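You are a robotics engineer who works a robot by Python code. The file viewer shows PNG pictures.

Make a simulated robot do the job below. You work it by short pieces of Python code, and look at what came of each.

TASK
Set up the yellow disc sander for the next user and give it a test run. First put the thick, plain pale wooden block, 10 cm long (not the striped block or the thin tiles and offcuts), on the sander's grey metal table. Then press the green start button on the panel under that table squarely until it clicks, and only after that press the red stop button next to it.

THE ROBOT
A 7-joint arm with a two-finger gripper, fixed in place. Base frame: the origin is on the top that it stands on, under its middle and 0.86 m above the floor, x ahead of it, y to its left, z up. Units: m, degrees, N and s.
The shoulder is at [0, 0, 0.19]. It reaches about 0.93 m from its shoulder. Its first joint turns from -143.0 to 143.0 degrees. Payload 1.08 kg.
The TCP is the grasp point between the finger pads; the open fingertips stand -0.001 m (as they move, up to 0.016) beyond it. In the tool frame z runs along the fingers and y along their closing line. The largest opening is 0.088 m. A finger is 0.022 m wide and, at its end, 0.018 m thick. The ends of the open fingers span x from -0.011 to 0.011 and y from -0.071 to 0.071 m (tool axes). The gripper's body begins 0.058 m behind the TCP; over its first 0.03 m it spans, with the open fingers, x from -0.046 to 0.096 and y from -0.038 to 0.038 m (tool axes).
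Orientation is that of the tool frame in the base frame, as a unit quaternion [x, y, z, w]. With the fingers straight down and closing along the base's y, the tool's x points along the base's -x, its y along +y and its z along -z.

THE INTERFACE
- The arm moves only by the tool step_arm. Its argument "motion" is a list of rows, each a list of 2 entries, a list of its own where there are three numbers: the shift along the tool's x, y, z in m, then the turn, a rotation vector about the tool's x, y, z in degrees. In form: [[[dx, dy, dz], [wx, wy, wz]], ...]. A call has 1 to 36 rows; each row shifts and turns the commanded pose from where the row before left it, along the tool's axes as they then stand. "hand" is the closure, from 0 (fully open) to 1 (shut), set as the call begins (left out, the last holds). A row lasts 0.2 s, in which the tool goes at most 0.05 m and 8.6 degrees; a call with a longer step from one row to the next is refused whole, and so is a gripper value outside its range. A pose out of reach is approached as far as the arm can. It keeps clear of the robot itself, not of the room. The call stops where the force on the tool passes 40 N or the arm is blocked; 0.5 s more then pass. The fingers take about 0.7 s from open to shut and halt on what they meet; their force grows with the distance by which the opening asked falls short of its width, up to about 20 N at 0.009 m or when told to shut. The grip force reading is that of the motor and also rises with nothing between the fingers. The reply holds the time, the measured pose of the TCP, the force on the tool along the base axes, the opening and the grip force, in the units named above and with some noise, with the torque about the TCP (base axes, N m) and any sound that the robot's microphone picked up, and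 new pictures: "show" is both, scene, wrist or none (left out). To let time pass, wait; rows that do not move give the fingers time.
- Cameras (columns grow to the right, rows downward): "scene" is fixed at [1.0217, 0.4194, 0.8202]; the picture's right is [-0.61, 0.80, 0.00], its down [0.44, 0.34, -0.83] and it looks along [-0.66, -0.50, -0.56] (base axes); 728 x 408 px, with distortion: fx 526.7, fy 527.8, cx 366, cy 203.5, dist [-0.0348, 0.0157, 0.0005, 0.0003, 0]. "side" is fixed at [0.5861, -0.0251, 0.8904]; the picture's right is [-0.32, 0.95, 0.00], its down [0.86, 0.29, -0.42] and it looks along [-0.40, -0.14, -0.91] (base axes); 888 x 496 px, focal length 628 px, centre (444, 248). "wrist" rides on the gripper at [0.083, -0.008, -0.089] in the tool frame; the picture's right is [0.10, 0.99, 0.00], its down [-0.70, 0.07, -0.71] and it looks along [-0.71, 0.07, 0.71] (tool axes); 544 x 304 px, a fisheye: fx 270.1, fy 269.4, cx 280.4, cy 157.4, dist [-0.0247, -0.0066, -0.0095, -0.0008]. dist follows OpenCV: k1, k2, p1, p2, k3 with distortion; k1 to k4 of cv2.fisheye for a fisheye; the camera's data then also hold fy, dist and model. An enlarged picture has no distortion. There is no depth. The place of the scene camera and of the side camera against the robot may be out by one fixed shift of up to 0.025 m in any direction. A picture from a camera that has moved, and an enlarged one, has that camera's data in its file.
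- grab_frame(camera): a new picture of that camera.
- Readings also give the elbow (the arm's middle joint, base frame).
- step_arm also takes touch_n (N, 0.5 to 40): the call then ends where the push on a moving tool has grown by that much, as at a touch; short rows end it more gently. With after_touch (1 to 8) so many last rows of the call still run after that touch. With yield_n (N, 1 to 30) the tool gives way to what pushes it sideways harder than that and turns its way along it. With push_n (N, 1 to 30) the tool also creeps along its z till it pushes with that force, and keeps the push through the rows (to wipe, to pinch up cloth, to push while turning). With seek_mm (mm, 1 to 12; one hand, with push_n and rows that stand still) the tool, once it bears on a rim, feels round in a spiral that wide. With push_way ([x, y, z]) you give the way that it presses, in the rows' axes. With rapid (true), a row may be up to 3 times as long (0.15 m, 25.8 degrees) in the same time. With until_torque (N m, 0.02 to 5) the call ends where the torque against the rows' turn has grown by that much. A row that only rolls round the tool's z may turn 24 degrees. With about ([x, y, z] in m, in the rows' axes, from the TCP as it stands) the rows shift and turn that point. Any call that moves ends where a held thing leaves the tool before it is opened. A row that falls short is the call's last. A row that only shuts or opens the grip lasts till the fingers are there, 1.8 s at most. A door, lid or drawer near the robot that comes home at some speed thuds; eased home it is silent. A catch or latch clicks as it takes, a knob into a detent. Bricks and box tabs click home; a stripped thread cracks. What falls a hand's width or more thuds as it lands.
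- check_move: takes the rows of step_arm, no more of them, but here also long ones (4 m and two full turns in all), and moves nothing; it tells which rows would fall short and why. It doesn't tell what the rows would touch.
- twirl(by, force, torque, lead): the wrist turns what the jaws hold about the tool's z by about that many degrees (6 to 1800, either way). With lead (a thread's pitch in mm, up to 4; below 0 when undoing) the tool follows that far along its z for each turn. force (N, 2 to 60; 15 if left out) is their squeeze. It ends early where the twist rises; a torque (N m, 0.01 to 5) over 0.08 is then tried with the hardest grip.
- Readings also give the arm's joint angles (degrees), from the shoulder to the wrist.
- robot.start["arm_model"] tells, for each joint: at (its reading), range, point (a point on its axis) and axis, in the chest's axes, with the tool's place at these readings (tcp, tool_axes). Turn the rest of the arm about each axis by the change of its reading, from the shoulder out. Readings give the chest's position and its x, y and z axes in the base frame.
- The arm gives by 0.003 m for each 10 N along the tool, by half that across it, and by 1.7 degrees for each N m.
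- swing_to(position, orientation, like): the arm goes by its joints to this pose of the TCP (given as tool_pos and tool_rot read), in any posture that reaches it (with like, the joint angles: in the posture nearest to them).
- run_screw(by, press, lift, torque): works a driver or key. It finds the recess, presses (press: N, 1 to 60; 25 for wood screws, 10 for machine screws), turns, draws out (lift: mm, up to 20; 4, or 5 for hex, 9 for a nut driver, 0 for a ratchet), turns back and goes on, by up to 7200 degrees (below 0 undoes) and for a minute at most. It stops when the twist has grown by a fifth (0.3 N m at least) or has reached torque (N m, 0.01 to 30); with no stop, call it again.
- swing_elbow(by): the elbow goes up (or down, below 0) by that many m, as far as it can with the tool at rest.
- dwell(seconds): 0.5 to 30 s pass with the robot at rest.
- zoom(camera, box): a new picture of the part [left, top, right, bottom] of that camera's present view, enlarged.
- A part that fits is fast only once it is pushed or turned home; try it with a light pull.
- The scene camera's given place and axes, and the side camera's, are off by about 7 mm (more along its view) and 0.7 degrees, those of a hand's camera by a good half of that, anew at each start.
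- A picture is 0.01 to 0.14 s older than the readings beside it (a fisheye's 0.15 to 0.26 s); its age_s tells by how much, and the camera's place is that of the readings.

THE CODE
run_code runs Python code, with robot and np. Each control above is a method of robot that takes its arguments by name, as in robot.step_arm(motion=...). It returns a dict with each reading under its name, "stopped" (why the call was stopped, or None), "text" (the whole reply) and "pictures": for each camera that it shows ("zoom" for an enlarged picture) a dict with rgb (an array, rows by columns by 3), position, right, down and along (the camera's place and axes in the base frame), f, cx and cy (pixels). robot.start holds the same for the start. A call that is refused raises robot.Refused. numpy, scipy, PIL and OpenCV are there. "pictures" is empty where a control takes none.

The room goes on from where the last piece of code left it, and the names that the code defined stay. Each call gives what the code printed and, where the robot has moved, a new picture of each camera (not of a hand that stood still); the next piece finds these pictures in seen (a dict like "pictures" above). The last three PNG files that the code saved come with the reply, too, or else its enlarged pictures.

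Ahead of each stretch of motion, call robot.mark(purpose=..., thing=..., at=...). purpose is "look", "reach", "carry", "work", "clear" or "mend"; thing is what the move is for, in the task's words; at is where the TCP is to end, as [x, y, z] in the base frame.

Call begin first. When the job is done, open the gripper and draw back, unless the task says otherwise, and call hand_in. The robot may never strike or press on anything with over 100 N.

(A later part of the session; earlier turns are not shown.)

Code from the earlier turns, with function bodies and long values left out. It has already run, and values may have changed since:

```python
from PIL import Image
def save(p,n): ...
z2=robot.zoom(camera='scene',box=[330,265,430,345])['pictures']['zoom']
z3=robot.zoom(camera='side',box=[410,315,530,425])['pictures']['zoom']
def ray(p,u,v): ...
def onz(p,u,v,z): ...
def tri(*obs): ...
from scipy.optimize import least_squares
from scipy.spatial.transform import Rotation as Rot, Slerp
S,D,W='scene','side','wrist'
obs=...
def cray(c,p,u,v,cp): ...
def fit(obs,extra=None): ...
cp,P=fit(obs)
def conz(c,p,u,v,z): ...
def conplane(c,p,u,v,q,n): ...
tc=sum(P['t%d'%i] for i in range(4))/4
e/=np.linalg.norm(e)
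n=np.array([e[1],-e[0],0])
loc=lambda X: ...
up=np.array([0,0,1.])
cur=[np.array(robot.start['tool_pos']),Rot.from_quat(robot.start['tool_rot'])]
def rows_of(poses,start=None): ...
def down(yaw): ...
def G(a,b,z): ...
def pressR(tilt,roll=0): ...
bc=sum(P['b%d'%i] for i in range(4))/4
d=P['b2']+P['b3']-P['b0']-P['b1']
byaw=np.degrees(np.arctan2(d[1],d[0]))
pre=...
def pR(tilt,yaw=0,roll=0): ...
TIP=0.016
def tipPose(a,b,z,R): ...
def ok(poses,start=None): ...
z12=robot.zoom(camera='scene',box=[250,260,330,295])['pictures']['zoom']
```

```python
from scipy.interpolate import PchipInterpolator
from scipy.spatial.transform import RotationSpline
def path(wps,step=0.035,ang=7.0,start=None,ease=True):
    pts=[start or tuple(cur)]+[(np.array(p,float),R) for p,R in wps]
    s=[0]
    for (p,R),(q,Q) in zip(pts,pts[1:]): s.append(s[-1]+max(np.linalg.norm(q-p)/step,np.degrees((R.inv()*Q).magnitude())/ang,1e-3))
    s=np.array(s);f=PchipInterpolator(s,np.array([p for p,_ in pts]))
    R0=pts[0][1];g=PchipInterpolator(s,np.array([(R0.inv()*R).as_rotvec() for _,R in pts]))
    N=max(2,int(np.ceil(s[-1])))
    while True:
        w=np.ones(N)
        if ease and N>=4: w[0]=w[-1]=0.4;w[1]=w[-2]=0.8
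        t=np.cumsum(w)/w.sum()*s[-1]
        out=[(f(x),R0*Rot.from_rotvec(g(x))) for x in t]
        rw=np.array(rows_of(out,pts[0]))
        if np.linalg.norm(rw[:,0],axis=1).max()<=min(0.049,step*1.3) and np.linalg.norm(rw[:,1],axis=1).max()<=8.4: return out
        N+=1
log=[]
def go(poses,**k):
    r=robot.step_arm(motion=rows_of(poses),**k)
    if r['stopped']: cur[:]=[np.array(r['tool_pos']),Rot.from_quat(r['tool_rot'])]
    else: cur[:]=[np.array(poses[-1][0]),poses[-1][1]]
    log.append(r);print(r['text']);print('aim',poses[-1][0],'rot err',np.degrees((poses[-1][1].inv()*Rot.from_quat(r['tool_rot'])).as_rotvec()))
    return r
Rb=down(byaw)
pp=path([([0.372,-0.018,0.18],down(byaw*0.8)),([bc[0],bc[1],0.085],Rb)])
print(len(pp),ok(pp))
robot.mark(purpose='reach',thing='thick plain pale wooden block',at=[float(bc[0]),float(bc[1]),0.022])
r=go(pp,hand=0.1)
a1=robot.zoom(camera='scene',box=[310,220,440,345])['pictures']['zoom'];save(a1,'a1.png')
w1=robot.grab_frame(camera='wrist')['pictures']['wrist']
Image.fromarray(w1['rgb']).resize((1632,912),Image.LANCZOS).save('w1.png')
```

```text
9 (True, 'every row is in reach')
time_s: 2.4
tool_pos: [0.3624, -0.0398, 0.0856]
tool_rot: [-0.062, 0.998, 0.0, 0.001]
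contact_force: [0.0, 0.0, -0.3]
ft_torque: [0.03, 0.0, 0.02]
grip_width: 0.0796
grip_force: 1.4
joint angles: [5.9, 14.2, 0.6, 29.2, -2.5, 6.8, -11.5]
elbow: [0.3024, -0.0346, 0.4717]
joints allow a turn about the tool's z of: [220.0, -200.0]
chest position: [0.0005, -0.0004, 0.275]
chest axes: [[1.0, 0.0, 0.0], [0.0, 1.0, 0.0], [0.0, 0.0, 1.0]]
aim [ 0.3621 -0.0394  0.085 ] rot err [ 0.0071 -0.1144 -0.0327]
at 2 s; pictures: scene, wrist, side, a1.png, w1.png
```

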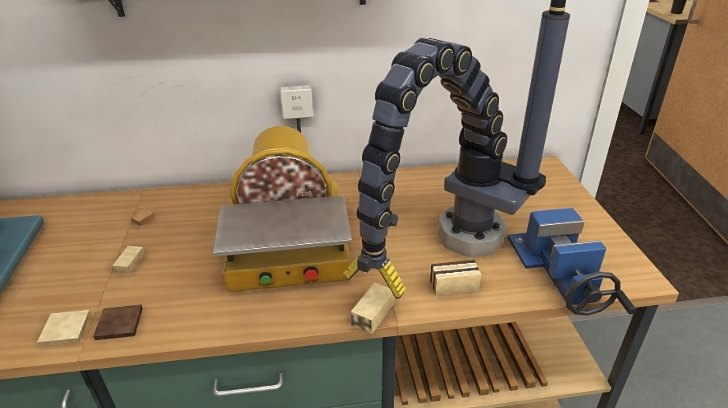

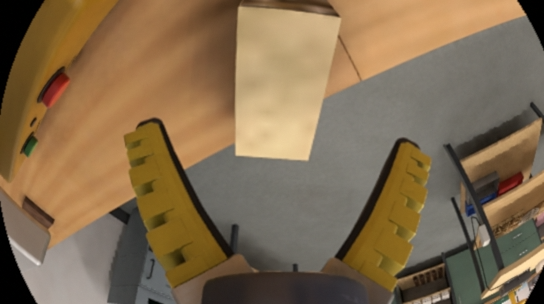

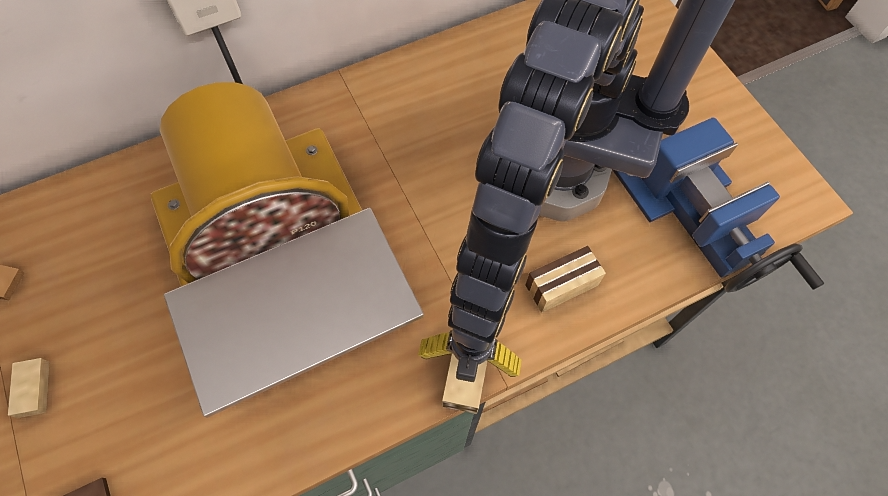

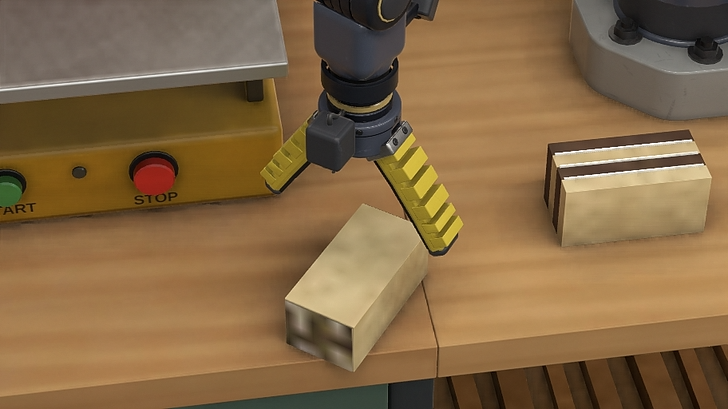

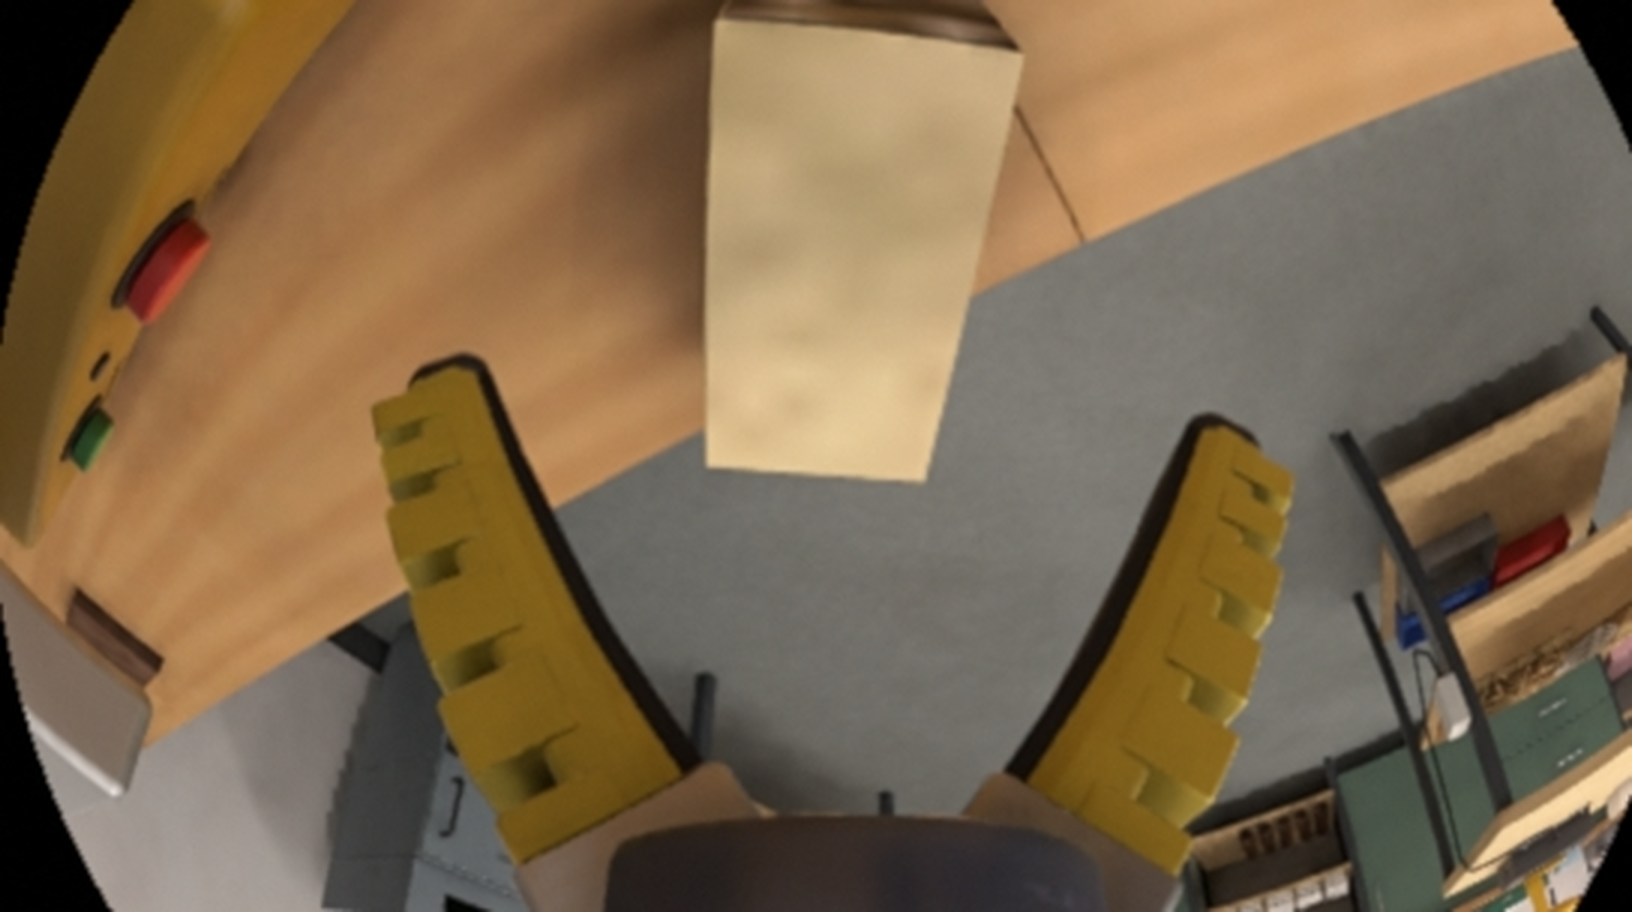

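```python
for nm,uv in dict(b0=(715,19),b1=(1023,53),b2=(925,482),b3=(706,466)).items():
    print(nm,conz(W,w1,uv[0]/3,uv[1]/3,0.0395),P[nm]); obs[nm].append((W,w1,uv[0]/3,uv[1]/3))
obs['seam']=[(S,z2,453,313),(D,z3,610,324),(W,w1,1083/3,240/3)]
obs['green']=[(S,z12,141,224),(W,w1,99/3,444/3)]
obs['red']=[(S,z12,555,183),(W,w1,178/3,276/3)]
cp,P=fit(obs)
print(cp['shift']);[print(c,cp[c][0],np.degrees(cp[c][1])) for c in (S,D,W)]
for k in P: print(k,P[k],loc(P[k]))
print(sum(P['b%d'%i] for i in range(4))/4)
a2=robot.zoom(camera='wrist',box=[0,55,100,170])['pictures']['zoom'];save(a2,'a2.png');print({a:b for a,b in a2.items() if a!='rgb'})
```

```text
b0 [ 0.3164 -0.0707  0.0395] [ 0.3153 -0.0701  0.039 ]
b1 [ 0.3104 -0.0202  0.0395] [ 0.3092 -0.0211  0.0391]
b2 [ 0.4124 -0.0075  0.0395] [ 0.409  -0.0084  0.039 ]
b3 [ 0.4186 -0.0588  0.0395] [ 0.4151 -0.058   0.0389]
cost 9.405101862399668
[-0.0109  0.0138  0.0037]
scene [-0.0038 -0.0004 -0.0003] [-0.2965 -0.2492 -0.3323]
side [0.0026 0.0019 0.0007] [ 0.4814  0.2809 -0.2659]
wrist [-0.     -0.0021  0.0042] [-0.1577  0.0198  0.0111]
b0 [ 0.3155 -0.07    0.0397] [0.0889 0.1871 0.0397]
b1 [ 0.3095 -0.0213  0.0398] [0.1191 0.2259 0.0398]
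b2 [ 0.4086 -0.0087  0.0398] [0.1981 0.1646 0.0398]
b3 [ 0.4147 -0.058   0.0396] [0.1675 0.1254 0.0396]
c2 [ 0.4086 -0.0086  0.0004] [0.1981 0.1647 0.0004]
c3 [ 0.4154 -0.0576  0.    ] [0.1683 0.1253 0.    ]
t0 [ 0.4246 -0.4208  0.1594] [-0.0821 -0.138   0.1594]
t1 [ 0.228  -0.2236  0.1596] [-0.0816  0.1405  0.1596]
t2 [ 0.3447 -0.1077  0.1594] [0.0829 0.1399 0.1594]
t3 [ 0.5418 -0.3039  0.1597] [ 0.0834 -0.1382  0.1597]
o0 [ 0.5561 -0.6485  0.0194] [-0.1502 -0.392   0.0194]
o1 [ 0.5373 -0.6123  0.0222] [-0.1379 -0.353   0.0222]
o2 [ 0.6004 -0.5768  0.0206] [-0.0682 -0.3726  0.0206]
o3 [ 0.6195 -0.6104  0.0213] [-0.0784 -0.4099  0.0213]
p2 [ 0.6007 -0.5774  0.0002] [-0.0684 -0.3732  0.0002]
k0 [ 0.0126 -0.0578  0.0587] [-0.1166  0.41    0.0587]
k1 [ 0.0564 -0.0174  0.0575] [-0.0571  0.4076  0.0575]
k2 [0.0419 0.0414 0.0577] [-0.0256  0.4595  0.0577]
fl [ 0.3857 -0.1255  0.3916] [0.0993 0.0983 0.3916]
fr [0.3861 0.0079 0.3928] [0.1939 0.1922 0.3928]
seam [ 0.359   0.0204 -0.0014] [ 0.1836  0.2204 -0.0014]
green [ 0.4516 -0.2684  0.0398] [ 0.0448 -0.0493  0.0398]
red [ 0.3809 -0.1974  0.0396] [0.045  0.0509 0.0396]
[ 0.3621 -0.0395  0.0397]
{'position': array([ 0.2812, -0.0578,  0.1738]), 'right': array([-0.2234,  0.9747,  0.0006]), 'down': array([0.6873, 0.1571, 0.7091]), 'along': array([ 0.6911,  0.1589, -0.7051]), 'f': 243.5, 'cx': 522.0, 'cy': 522.0, 'age_s': 0.224}
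at 2 s; pictures: a2.png
```

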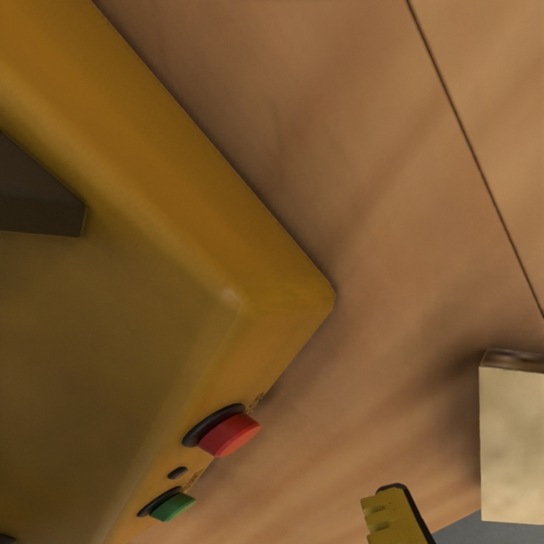

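```python
gp=np.array([0.3625,-0.0394,0.023])
robot.mark(purpose='reach',thing='thick plain pale wooden block',at=gp.tolist())
r=go(path([(gp,Rb)],step=0.018))
if not r['stopped']:
    r=go([tuple(cur)]*3,hand=1.0)
a1=robot.zoom(camera='scene',box=[310,230,440,345])['pictures']['zoom'];save(a1,'a1.png')
```

```text
time_s: 3.6
tool_pos: [0.3616, -0.0387, 0.022]
tool_rot: [-0.062, 0.998, 0.0, 0.0]
contact_force: [-0.2, -0.3, -0.4]
ft_torque: [0.03, -0.03, -0.01]
grip_width: 0.0796
grip_force: 1.5
joint angles: [5.9, 18.1, 0.4, 28.5, -2.5, 3.9, -11.2]
elbow: [0.3285, -0.0382, 0.4147]
joints allow a turn about the tool's z of: [230.0, -200.0]
chest position: [0.0005, -0.0004, 0.275]
chest axes: [[1.0, 0.0, 0.0], [0.0, 1.0, 0.0], [0.0, 0.0, 1.0]]
aim [ 0.3625 -0.0394  0.023 ] rot err [ 0.      0.     -0.0327]
time_s: 4.5
tool_pos: [0.3614, -0.0386, 0.022]
tool_rot: [-0.062, 0.998, 0.0, 0.001]
contact_force: [-0.1, -0.4, 0.3]
mean force: [-0.17, 0.15, -0.03]
ft_torque: [-0.01, -0.04, -0.01]
grip_width: 0.0513
grip_force: 17.8
joint angles: [5.8, 18.1, 0.4, 28.6, -2.4, 3.8, -11.2]
elbow: [0.3285, -0.0382, 0.4147]
joints allow a turn about the tool's z of: [230.0, -200.0]
chest position: [0.0005, -0.0004, 0.275]
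chest axes: [[1.0, 0.0, 0.0], [0.0, 1.0, 0.0], [0.0, 0.0, 1.0]]
aim [ 0.3625 -0.0394  0.023 ] rot err [ 0.0071 -0.1144 -0.0327]
at 5 s; pictures: scene, wrist, side, a1.png
```

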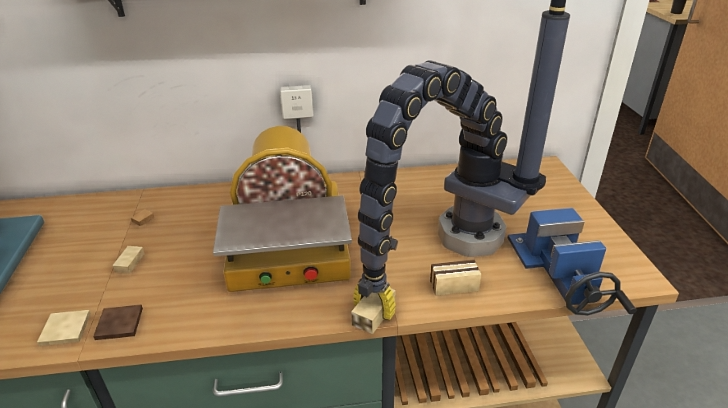

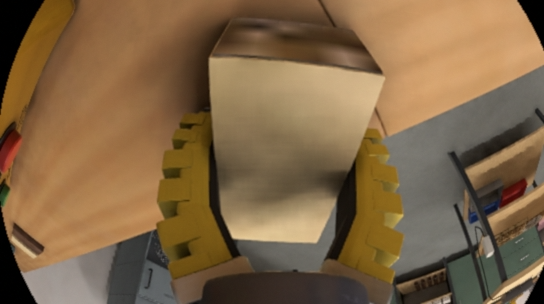

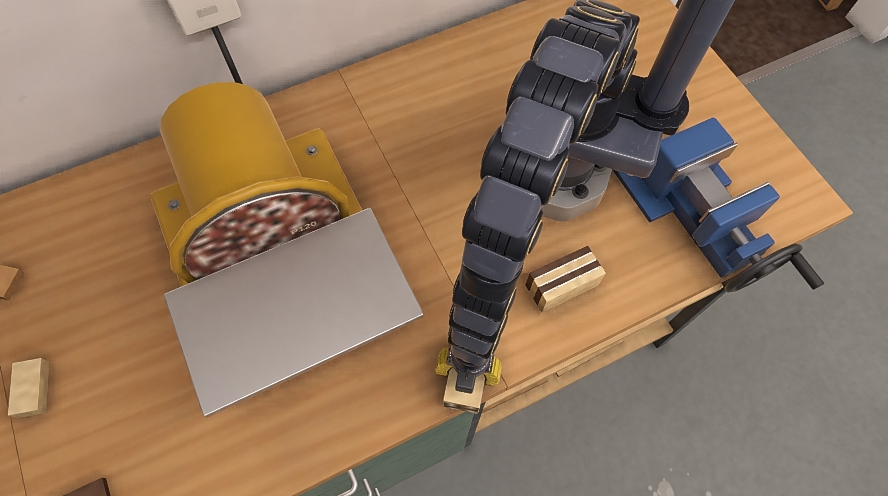

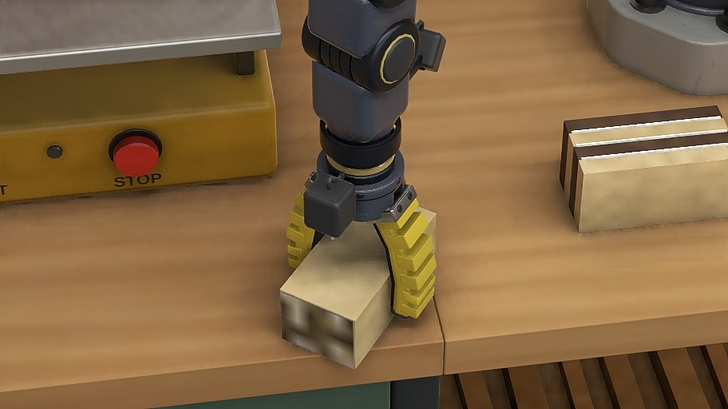

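```python
Rp=down(-45);pl=G(0.012,0,0.182)
robot.mark(purpose='carry',thing='thick plain pale wooden block',at=pl.tolist())
pp=path([([0.364,-0.03,0.10],Rb),([0.366,-0.032,0.195],down(3)),([0.372,-0.09,0.235],down(-12)),([0.387,-0.215,0.232],down(-39)),(G(0.012,0,0.194),Rp)],step=0.032)
print(len(pp),ok(pp))
r=go(pp)
a1=robot.zoom(camera='scene',box=[200,150,380,270])['pictures']['zoom'];save(a1,'a1.png')
```

```text
14 (True, 'every row is in reach')
time_s: 7.7
tool_pos: [0.3935, -0.2571, 0.1946]
tool_rot: [0.384, 0.923, -0.002, -0.001]
contact_force: [-0.2, 0.7, -0.5]
ft_torque: [0.01, 0.01, 0.0]
grip_width: 0.0513
grip_force: 18.1
joint angles: [32.5, 14.8, 0.4, 18.9, -0.9, 20.0, 12.5]
elbow: [0.2668, -0.1767, 0.5195]
joints allow a turn about the tool's z of: [160.0, -190.0]
chest position: [0.0005, -0.0004, 0.275]
chest axes: [[1.0, 0.0, 0.0], [0.0, 1.0, 0.0], [0.0, 0.0, 1.0]]
aim [ 0.3935 -0.2567  0.194 ] rot err [0.2557 0.0182 0.178 ]
at 8 s; pictures: scene, wrist, side, a1.png
```

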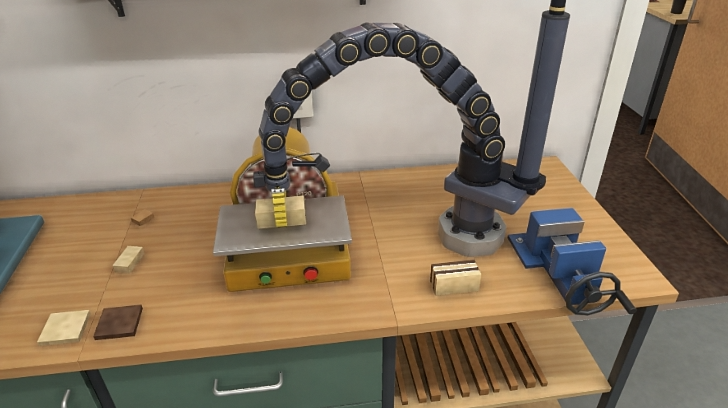

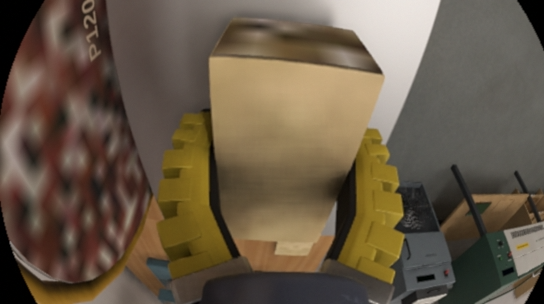

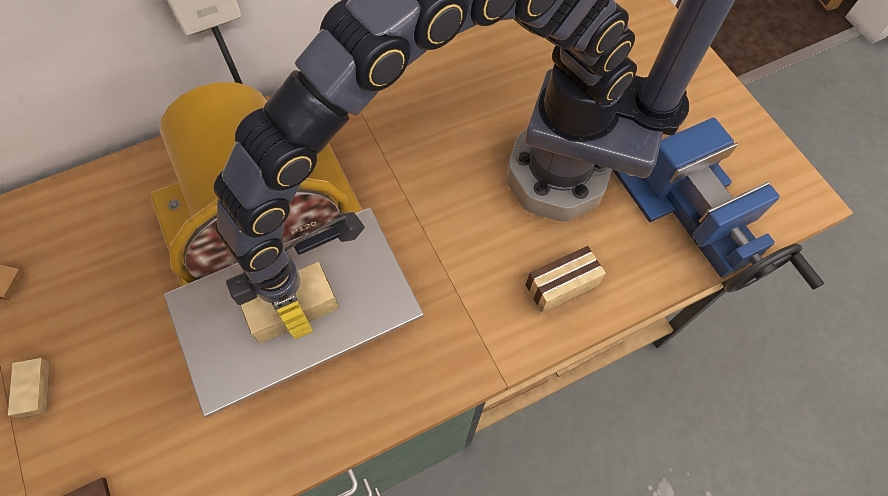

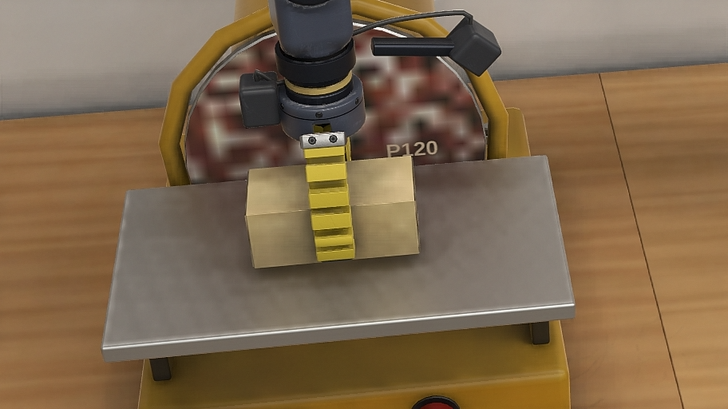

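```python
r=go([(G(0.012,0,z),Rp) for z in (0.190,0.187,0.185,0.183,0.1815,0.180,0.1785)],touch_n=2.5)
```

```text
time_s: 9.6
tool_pos: [0.3934, -0.256, 0.1829]
tool_rot: [0.384, 0.923, -0.002, 0.0]
contact_force: [-0.4, 0.3, 0.5]
ft_torque: [-0.06, -0.06, 0.0]
grip_width: 0.0513
grip_force: 18.2
joint angles: [32.5, 15.2, 0.5, 19.2, -1.0, 19.2, 12.5]
elbow: [0.2709, -0.1747, 0.51]
joints allow a turn about the tool's z of: [160.0, -190.0]
chest position: [0.0005, -0.0004, 0.275]
chest axes: [[1.0, 0.0, 0.0], [0.0, 1.0, 0.0], [0.0, 0.0, 1.0]]
stopped in row 7: the force on the tool changed by as much as was asked; the commanded pose now lies on the row's line, as far along as the tool got
aim [ 0.3935 -0.2567  0.1785] rot err [ 0.2118 -0.0877  0.178 ]
at 10 s; pictures: scene, wrist, side
```

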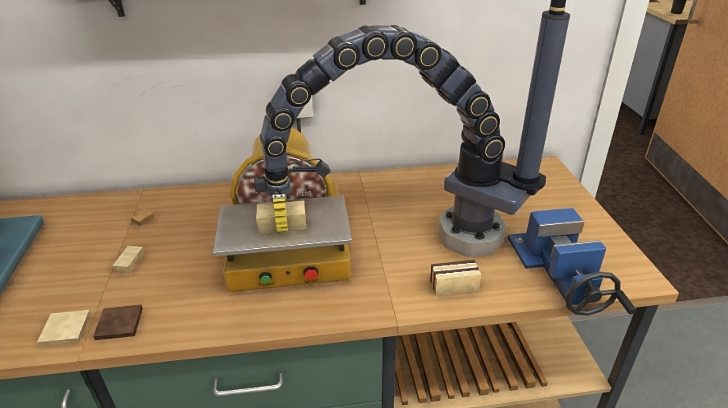

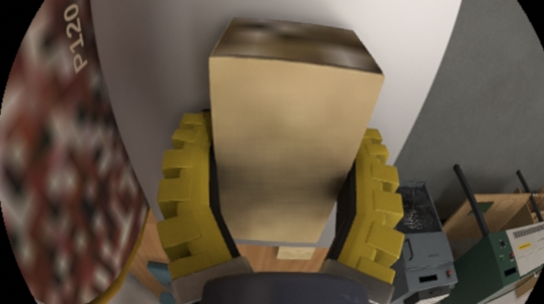

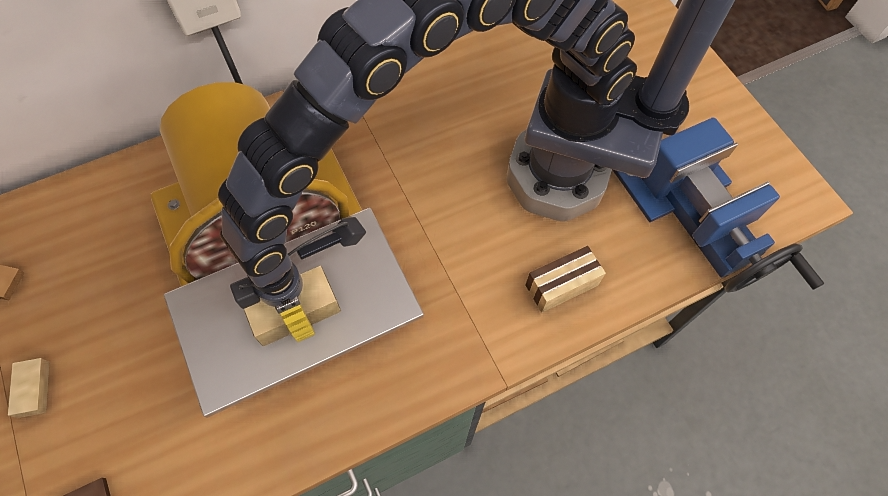

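```python
am=robot.start['arm_model']
def fk(q,pa):
    h0,s2,l23,s3,l34,s4,l45,s6,lt,r0=pa
    q=np.radians(q);R=Rot.from_rotvec([0,0,-q[0]]);p=R.apply([r0,0,h0]);J=[]
    def seg(ax,a,nn,s,l):
        nonlocal R,p
        for i in range(nn):
            J.append(p.copy());R=R*Rot.from_rotvec(np.array(ax)*a);p=p+R.apply([0,0,s if i<nn-1 else l])
    seg([0,1,0],q[1],3,s2,l23);seg([1,0,0],q[2],2,s3,l34);seg([0,1,0],q[3],4,s4,l45)
    R=R*Rot.from_rotvec([0,0,q[4]]);seg([0,1,0],q[5],3,s6,lt);R=R*Rot.from_rotvec([0,0,q[6]])
    return p,R,np.array(J)
data=[robot.start]+log
pa0=np.array([0.32,0.06,0.07,0.055,0.07,0.055,0.1,0.045,0.14,0.0])
def rs(pa):
    r=[(pa-pa0)/0.02*0.001]
    for d in data:
        p,R,J=fk(d['joint angles'],pa);r+=[p-d['tool_pos']]
        r+=[J[7]-d['elbow']]
    return np.concatenate(r)
s=least_squares(rs,pa0);pa=s.x;print(pa,np.abs(s.fun).max())
p,R,J=fk(am['at'],pa);print(p,R.as_quat());print(J);print(np.array(am['point'])+[0,0,.275])
```

```text
[ 0.5637 -0.2188  0.1952  0.1359  0.1067  0.0581  0.073   0.0407  0.2025
  0.0524] 0.023757481672118053
[ 0.3744 -0.0609  0.39  ] [ 0.      1.     -0.0001  0.    ]
[[ 0.0519 -0.0071  0.5637]
 [ 0.0307 -0.0042  0.3459]
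 [-0.0114  0.0016  0.1312]
 [ 0.0445 -0.0061  0.3181]
 [ 0.0831 -0.0133  0.4481]
 [ 0.1133 -0.0204  0.5502]
 [ 0.1463 -0.0265  0.5977]
 [ 0.1926 -0.0341  0.632 ]
 [ 0.2474 -0.0425  0.6496]
 [ 0.3197 -0.053   0.6486]
 [ 0.3544 -0.058   0.6279]
 [ 0.3743 -0.0609  0.5926]]
[[ 0.      0.      0.19  ]
 [ 0.0162 -0.0022  0.3858]
 [ 0.0482 -0.0074  0.4931]
 [ 0.1934 -0.0325  0.6426]
 [ 0.2489 -0.0405  0.6418]
 [ 0.3773 -0.059   0.5638]
 [ 0.3773 -0.059   0.5038]]
at 10 s; pictures: none, as the robot has not moved
```

```python
pa0=np.array([0.275,0.056,0.056,0.056,0.056,0.056,0.1,0.045,0.175,0.0])
AP=np.array(am['point'])+[0,0,.275]
def rs(pa):
    r=[(pa-pa0)/0.02*0.001];p,R,J=fk(am['at'],pa);r+=[J[2]-AP[1],J[4]-AP[2],J[8]-AP[3],J[11]-AP[5]]
    for d in data:
        p,R,J=fk(d['joint angles'],pa);r+=[p-d['tool_pos'],J[8]-d['elbow']]
    return np.concatenate(r)
s=least_squares(rs,pa0);pa=s.x;print(pa,np.abs(s.fun).max())
lim=np.array(am['range'])
def ik(p,R,q0,w=0.00002):
    def f(q):
        a,B_,_=fk(q,pa);return np.r_[a-p,0.2*(R.inv()*B_).as_rotvec(),w*(q-q0)]
    s=least_squares(f,np.clip(q0,lim[:,0]+.01,lim[:,1]-.01),bounds=(lim[:,0],lim[:,1]));return s.x,np.linalg.norm(s.fun[:6])
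def boxd(X,lo,hi):
    l=loc(X);return np.linalg.norm(np.maximum(np.maximum(lo-l,l-hi),0))
boxes={'table':([-.083,-.14,.147],[.084,.14,.16]),'base':([-.3,-.14,0],[.035,.14,.07]),'block':([-.013,-.05,.16],[.038,.05,.2]),'bench':([-1,-2,-.04],[.188,2,0])}
def clear(q):
    p,R,J=fk(q,pa);pts=[]
    for a,b in zip(J[:-1],J[1:]):
        for t in (0,.33,.66): pts.append((a+(b-a)*t,0.04))
    for z in (-.175,-.15,-.125): pts.append((p+R.apply([0,0,z]),0.033))
    for z in (-.1,-.075): pts.append((p+R.apply([0,0,z]),0.03))
    pts+=[(p+R.apply([.088,-.008,-.094]),.022),(p+R.apply([-.035,0,-.078]),.02)]
    for sy in (-1,1): pts+=[(p+R.apply([0,sy*.028,-.05]),.016),(p+R.apply([0,sy*.024,-.02]),.016),(p+R.apply([0,sy*.012,.002]),.015)]
    return {k:round(min(boxd(x,np.array(lo),np.array(hi))-rr for x,rr in pts),3) for k,(lo,hi) in boxes.items()}
q=np.array(log[-1]['joint angles'])
Rg=pR(18,22)
wps=[(G(0.014,0,0.235),Rp),(G(0.09,0.012,0.235),pR(82,4)),(G(0.135,0.018,0.15),pR(62,13)),(G(0.115,0.0,0.075),pR(34,21)),tipPose(0.062,-0.045,0.040,Rg)]
pp=path(wps,step=0.03,ang=6.5)
print(len(pp),ok(pp))
for p,R in pp:
    q,er=ik(p,R,q);print(loc(p),q.round(1),round(er,4),[float(v) for v in clear(q).values()])
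```

```text
[0.2745 0.0563 0.0454 0.0667 0.055  0.0561 0.1104 0.0554 0.1742 0.    ] 0.0024408673496528407
16 (True, 'every row is in reach')
[0.0125 0.0006 0.2001] [32.4 14.6  0.5 18.9 -0.9 20.2 12.5] 0.0 [0.023, 0.113, -0.015, 0.183]
[0.0132 0.0003 0.2284] [32.3 13.9  0.5 18.1 -0.9 22.  12.4] 0.0 [0.051, 0.141, 0.011, 0.211]
[0.0205 0.0008 0.235 ] [31.8 13.8  0.1 17.7 -0.6 22.6 13.1] 0.0 [0.058, 0.148, 0.018, 0.218]
[0.0556 0.0065 0.235 ] [29.4 14.3 -2.7 17.   0.6 23.4 17.2] 0.0 [0.057, 0.149, 0.019, 0.217]
[0.0892 0.0119 0.235 ] [27.4 15.1 -5.8 15.6  0.9 24.9 21.5] 0.0 [0.058, 0.155, 0.037, 0.216]
[0.1084 0.0145 0.2218] [26.9 16.3 -8.7 14.5 -0.4 25.7 24.6] 0.0 [0.049, 0.149, 0.047, 0.202]
[0.1248 0.0167 0.1909] [ 26.9  18.2 -12.1  13.5  -3.2  26.1  28.6] 0.0 [0.029, 0.131, 0.057, 0.17]
[0.1342 0.0179 0.1587] [ 27.5  20.4 -15.2  12.2  -7.9  26.8  33. ] 0.0 [0.024, 0.112, 0.068, 0.137]
[0.1344 0.0175 0.1372] [ 28.3  22.2 -17.4  11.1 -13.4  27.8  36.4] 0.0 [0.025, 0.099, 0.071, 0.114]
[0.1315 0.0151 0.1187] [ 28.9  24.  -19.   10.2 -20.   28.9  39.1] 0.0 [0.025, 0.087, 0.072, 0.095]
[0.1266 0.0109 0.1017] [ 29.1  26.  -20.    9.2 -27.6  30.2  41.3] 0.0 [0.026, 0.076, 0.074, 0.077]
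[0.1204 0.0052 0.0862] [ 28.5  28.1 -20.    8.2 -36.1  31.6  43. ] 0.0 [0.031, 0.066, 0.077, 0.061]
[ 0.1131 -0.0019  0.0718] [ 26.9  30.5 -19.    6.9 -45.3  33.2  43.6] 0.0 [0.039, 0.056, 0.081, 0.046]
[ 0.0992 -0.0159  0.0588] [ 24.4  32.9 -16.6   5.5 -55.1  34.4  42.4] 0.0 [0.045, 0.043, 0.082, 0.03]
[ 0.0841 -0.0311  0.0493] [ 21.7  35.  -13.7   4.  -63.2  35.   39.9] 0.0 [0.048, 0.028, 0.082, 0.018]
[ 0.0761 -0.0393  0.0449] [ 20.   36.2 -12.    3.  -67.3  35.2  37.9] 0.0 [0.05, 0.021, 0.083, 0.012]
at 10 s; pictures: scene, wrist, side
```

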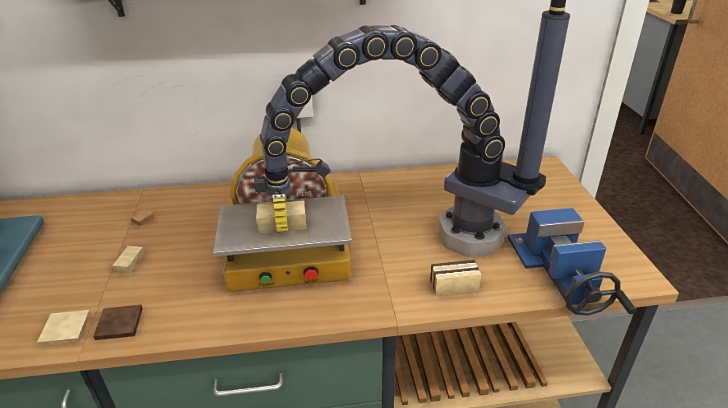

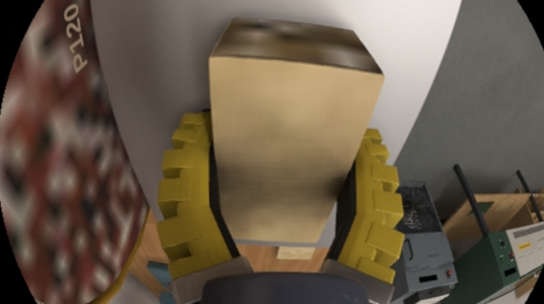

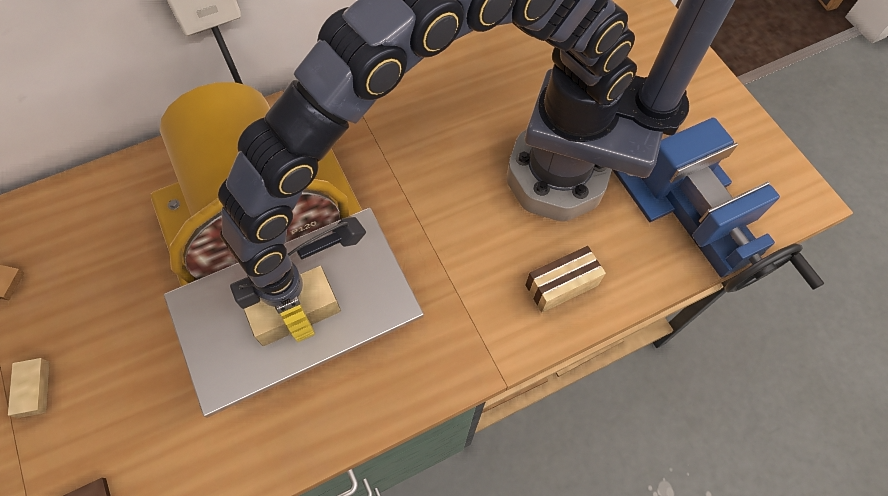

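```python
from scipy.optimize import minimize
def best(tip,margin=0.3):
    out=[]
    for q3 in (-30,-12,10,30):
        q0=q.copy();q0[2]=q3
        def tipf(q): p,R,_=fk(q,pa);return (p+R.apply([0,0,0.012])-tip)*100
        s=minimize(lambda q:np.degrees(np.arccos(fk(q,pa)[1].apply([0,0,1])@-n)),q0,constraints=[{'type':'eq','fun':tipf}],bounds=lim+[margin,-margin],method='SLSQP',options={'maxiter':300})
        z=fk(s.x,pa)[1].apply([0,0,1]);out.append((round(s.fun,1),np.degrees(np.arcsin(-z[2])).round(1),np.degrees(np.arctan2(-z@e,-z@n)).round(1),s.x.round(1)))
    return out
for a in (0.057,0.045):
    for o in best(G(a,-0.0495,0.04)): print(a,o)
for tilt,yaw in [(10,22),(12,20),(14,18),(14,20),(16,18),(16,20),(18,18),(18,20)]:
    Rg=pR(tilt,yaw)
    wps=[(G(0.014,0,0.24),Rp),(G(0.09,0.012,0.24),pR(82,4)),(G(0.14,0.018,0.15),pR(62,13)),(G(0.115,0.0,0.075),pR(34,yaw)),tipPose(0.057,-0.0495,0.040,Rg)]
    print(tilt,yaw,ok(path(wps,step=0.03,ang=6.5)))
```

```text
0.057 (np.float64(26.0), np.float64(15.8), np.float64(21.0), array([  6.7,  36.7,  -2.8,   2.3, -66.4,  33.9,  37.9]))
0.057 (np.float64(26.0), np.float64(15.8), np.float64(21.0), array([  6.7,  36.7,  -2.8,   2.3, -66.4,  33.9,  37.9]))
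0.057 (np.float64(26.0), np.float64(15.8), np.float64(21.0), array([  6.7,  36.7,  -2.8,   2.3, -66.4,  33.9,  37.9]))
0.057 (np.float64(26.0), np.float64(15.8), np.float64(21.0), array([  6.7,  36.7,  -2.8,   2.3, -66.4,  33.9,  37.9]))
0.045 (np.float64(24.4), np.float64(15.0), np.float64(19.6), array([  7.8,  36.7,  -2.8,   2.5, -66.7,  34.1,  37.9]))
0.045 (np.float64(24.4), np.float64(15.0), np.float64(19.6), array([  7.8,  36.7,  -2.8,   2.5, -66.7,  34.1,  37.9]))
0.045 (np.float64(24.4), np.float64(15.0), np.float64(19.6), array([  7.8,  36.7,  -2.8,   2.5, -66.7,  34.1,  37.9]))
0.045 (np.float64(24.4), np.float64(15.0), np.float64(19.6), array([  7.8,  36.7,  -2.8,   2.5, -66.7,  34.1,  37.9]))
10 22 (False, 'would fall short: row 17 (row 17: joint 2 at its end (1 is at the shoulder); short by 0.005 m and 1.0 degrees; no clear posture reaches the last pose from here; it does with the tool turned by [14.0, -6.0, 0.0] degrees about the base axes)')
12 20 (False, 'would fall short: row 17 (row 17: joint 2 at its end (1 is at the shoulder); short by 0.008 m and 2.0 degrees; no clear posture reaches the last pose from here; it does with the tool turned by [14.0, -6.0, 0.0] degrees about the base axes)')
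14 18 (False, 'would fall short: row 17 (row 17: joint 2 at its end (1 is at the shoulder); short by 0.011 m and 3.0 degrees; no clear posture reaches the last pose from here; it does with the tool turned by [13.0, -7.0, 0.0] degrees about the base axes)')
14 20 (True, 'every row is in reach')
16 18 (False, 'would fall short: row 16 (row 16: joint 2 at its end (1 is at the shoulder); short by 0.005 m and 1.0 degrees; no clear posture reaches the last pose from here; it does with the tool turned by [13.0, -7.0, 0.0] degrees about the base axes)')
16 20 (True, 'every row is in reach')
18 18 (True, 'every row is in reach')
18 20 (True, 'every row is in reach')
at 10 s; pictures: scene, wrist, side
```

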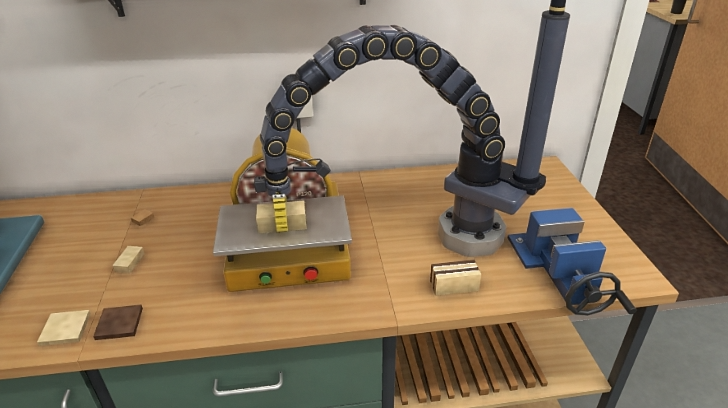

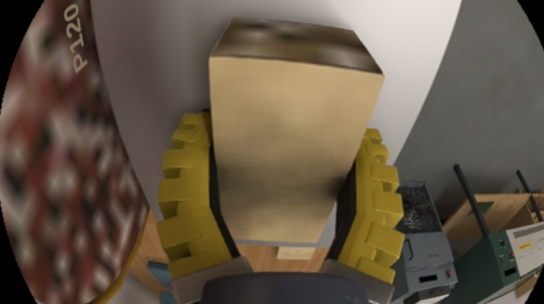

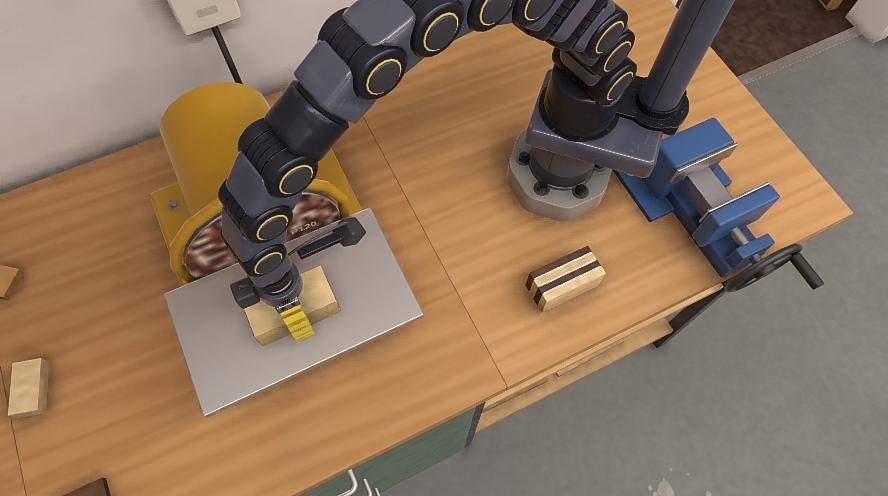

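```python
cur[:]=[G(0.012,0,0.1829),Rp]
top=G(0.022,0.002,0.243)
robot.mark(purpose='clear',thing='thick plain pale wooden block',at=top.tolist())
pp=[tuple(cur)]*3+[(G(0.012,0,0.195),Rp),(G(0.012,0,0.215),Rp),(G(0.015,0.001,0.233),Rp),(top,Rp)]
r=go(pp,hand=0.15)
```

```text
time_s: 11.7
tool_pos: [0.4001, -0.247, 0.2422]
tool_rot: [0.384, 0.923, -0.002, 0.0]
contact_force: [-0.6, 0.7, 0.1]
ft_torque: [-0.01, -0.02, 0.0]
grip_width: 0.0753
grip_force: 1.8
joint angles: [31.5, 13.5, 0.2, 17.7, -0.5, 22.9, 13.6]
elbow: [0.2579, -0.1629, 0.546]
joints allow a turn about the tool's z of: [160.0, -190.0]
chest position: [0.0005, -0.0004, 0.275]
chest axes: [[1.0, 0.0, 0.0], [0.0, 1.0, 0.0], [0.0, 0.0, 1.0]]
aim [ 0.3992 -0.2482  0.243 ] rot err [ 0.2118 -0.0877  0.178 ]
at 12 s; pictures: scene, wrist, side
```

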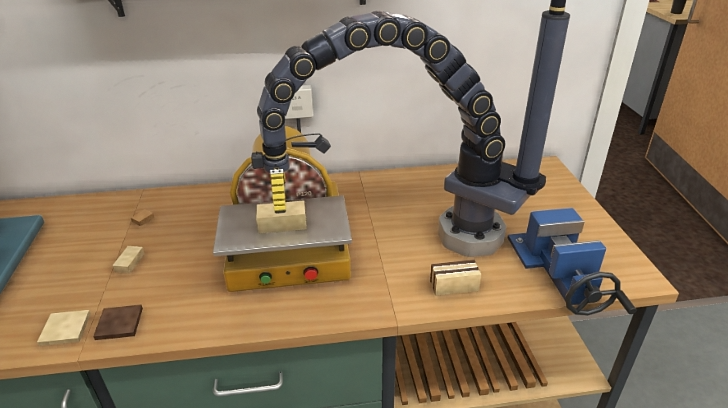

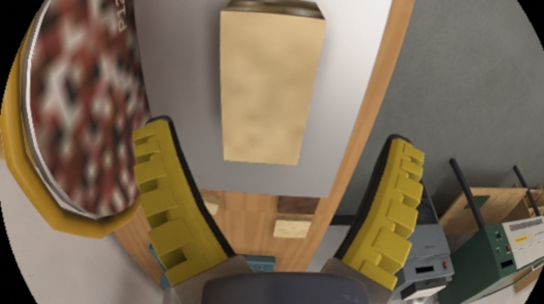

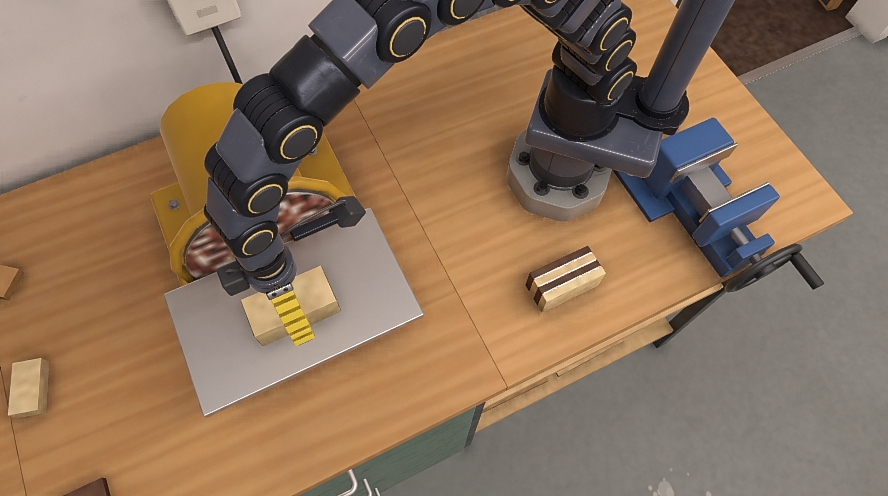

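```python
Rg=pR(18,21,-10)
wps=[(G(0.095,0.012,0.24),pR(82,4)),(G(0.145,0.02,0.155),pR(62,12)),(G(0.12,0.002,0.078),pR(35,20,-4)),tipPose(0.063,-0.048,0.041,Rg)]
pp=path(wps,step=0.03,ang=6.5)
o,t=ok(pp);print(len(pp),t)
q=np.array(log[-1]['joint angles']);cl=[]
for p,R in pp:
    q,er=ik(p,R,q);cl.append(list(clear(q).values()))
print(np.array(cl).min(0),q,er)
if o and np.min(cl)>0.01:
    robot.mark(purpose='reach',thing='green start button',at=pp[-1][0].tolist())
    r=go(pp,hand=1.0)
    a1=robot.zoom(camera='scene',box=[225,245,345,320])['pictures']['zoom'];save(a1,'a1.png')
    a2=robot.zoom(camera='side',box=[250,330,450,470])['pictures']['zoom'];save(a2,'a2.png')
    w2=robot.grab_frame(camera='wrist')['pictures']['wrist']
    Image.fromarray(w2['rgb']).resize((1632,912),Image.LANCZOS).save('w2.png')
```

```text
14 every row is in reach
[0.032 0.023 0.026 0.014] [ 17.1927  36.8525 -10.0939   1.6755 -67.6849  35.4655  25.0395] 2.9515077554299276e-06
time_s: 14.8
tool_pos: [0.4691, -0.2409, 0.0441]
tool_rot: [0.099, 0.802, -0.564, -0.171]
contact_force: [-0.5, -0.2, -0.1]
ft_torque: [0.0, -0.02, 0.01]
grip_width: 0.0
grip_force: 11.4
joint angles: [9.6, 36.2, -5.3, 2.5, -65.1, 34.4, 26.0]
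elbow: [0.3962, -0.0194, 0.2165]
joints allow a turn about the tool's z of: [150.0, -190.0]
chest position: [0.0005, -0.0004, 0.275]
chest axes: [[1.0, 0.0, 0.0], [0.0, 1.0, 0.0], [0.0, 0.0, 1.0]]
aim [ 0.4697 -0.2407  0.0459] rot err [ 0.2177 -0.0378  0.1461]
at 15 s; pictures: scene, wrist, side, a1.png, a2.png, w2.png
```

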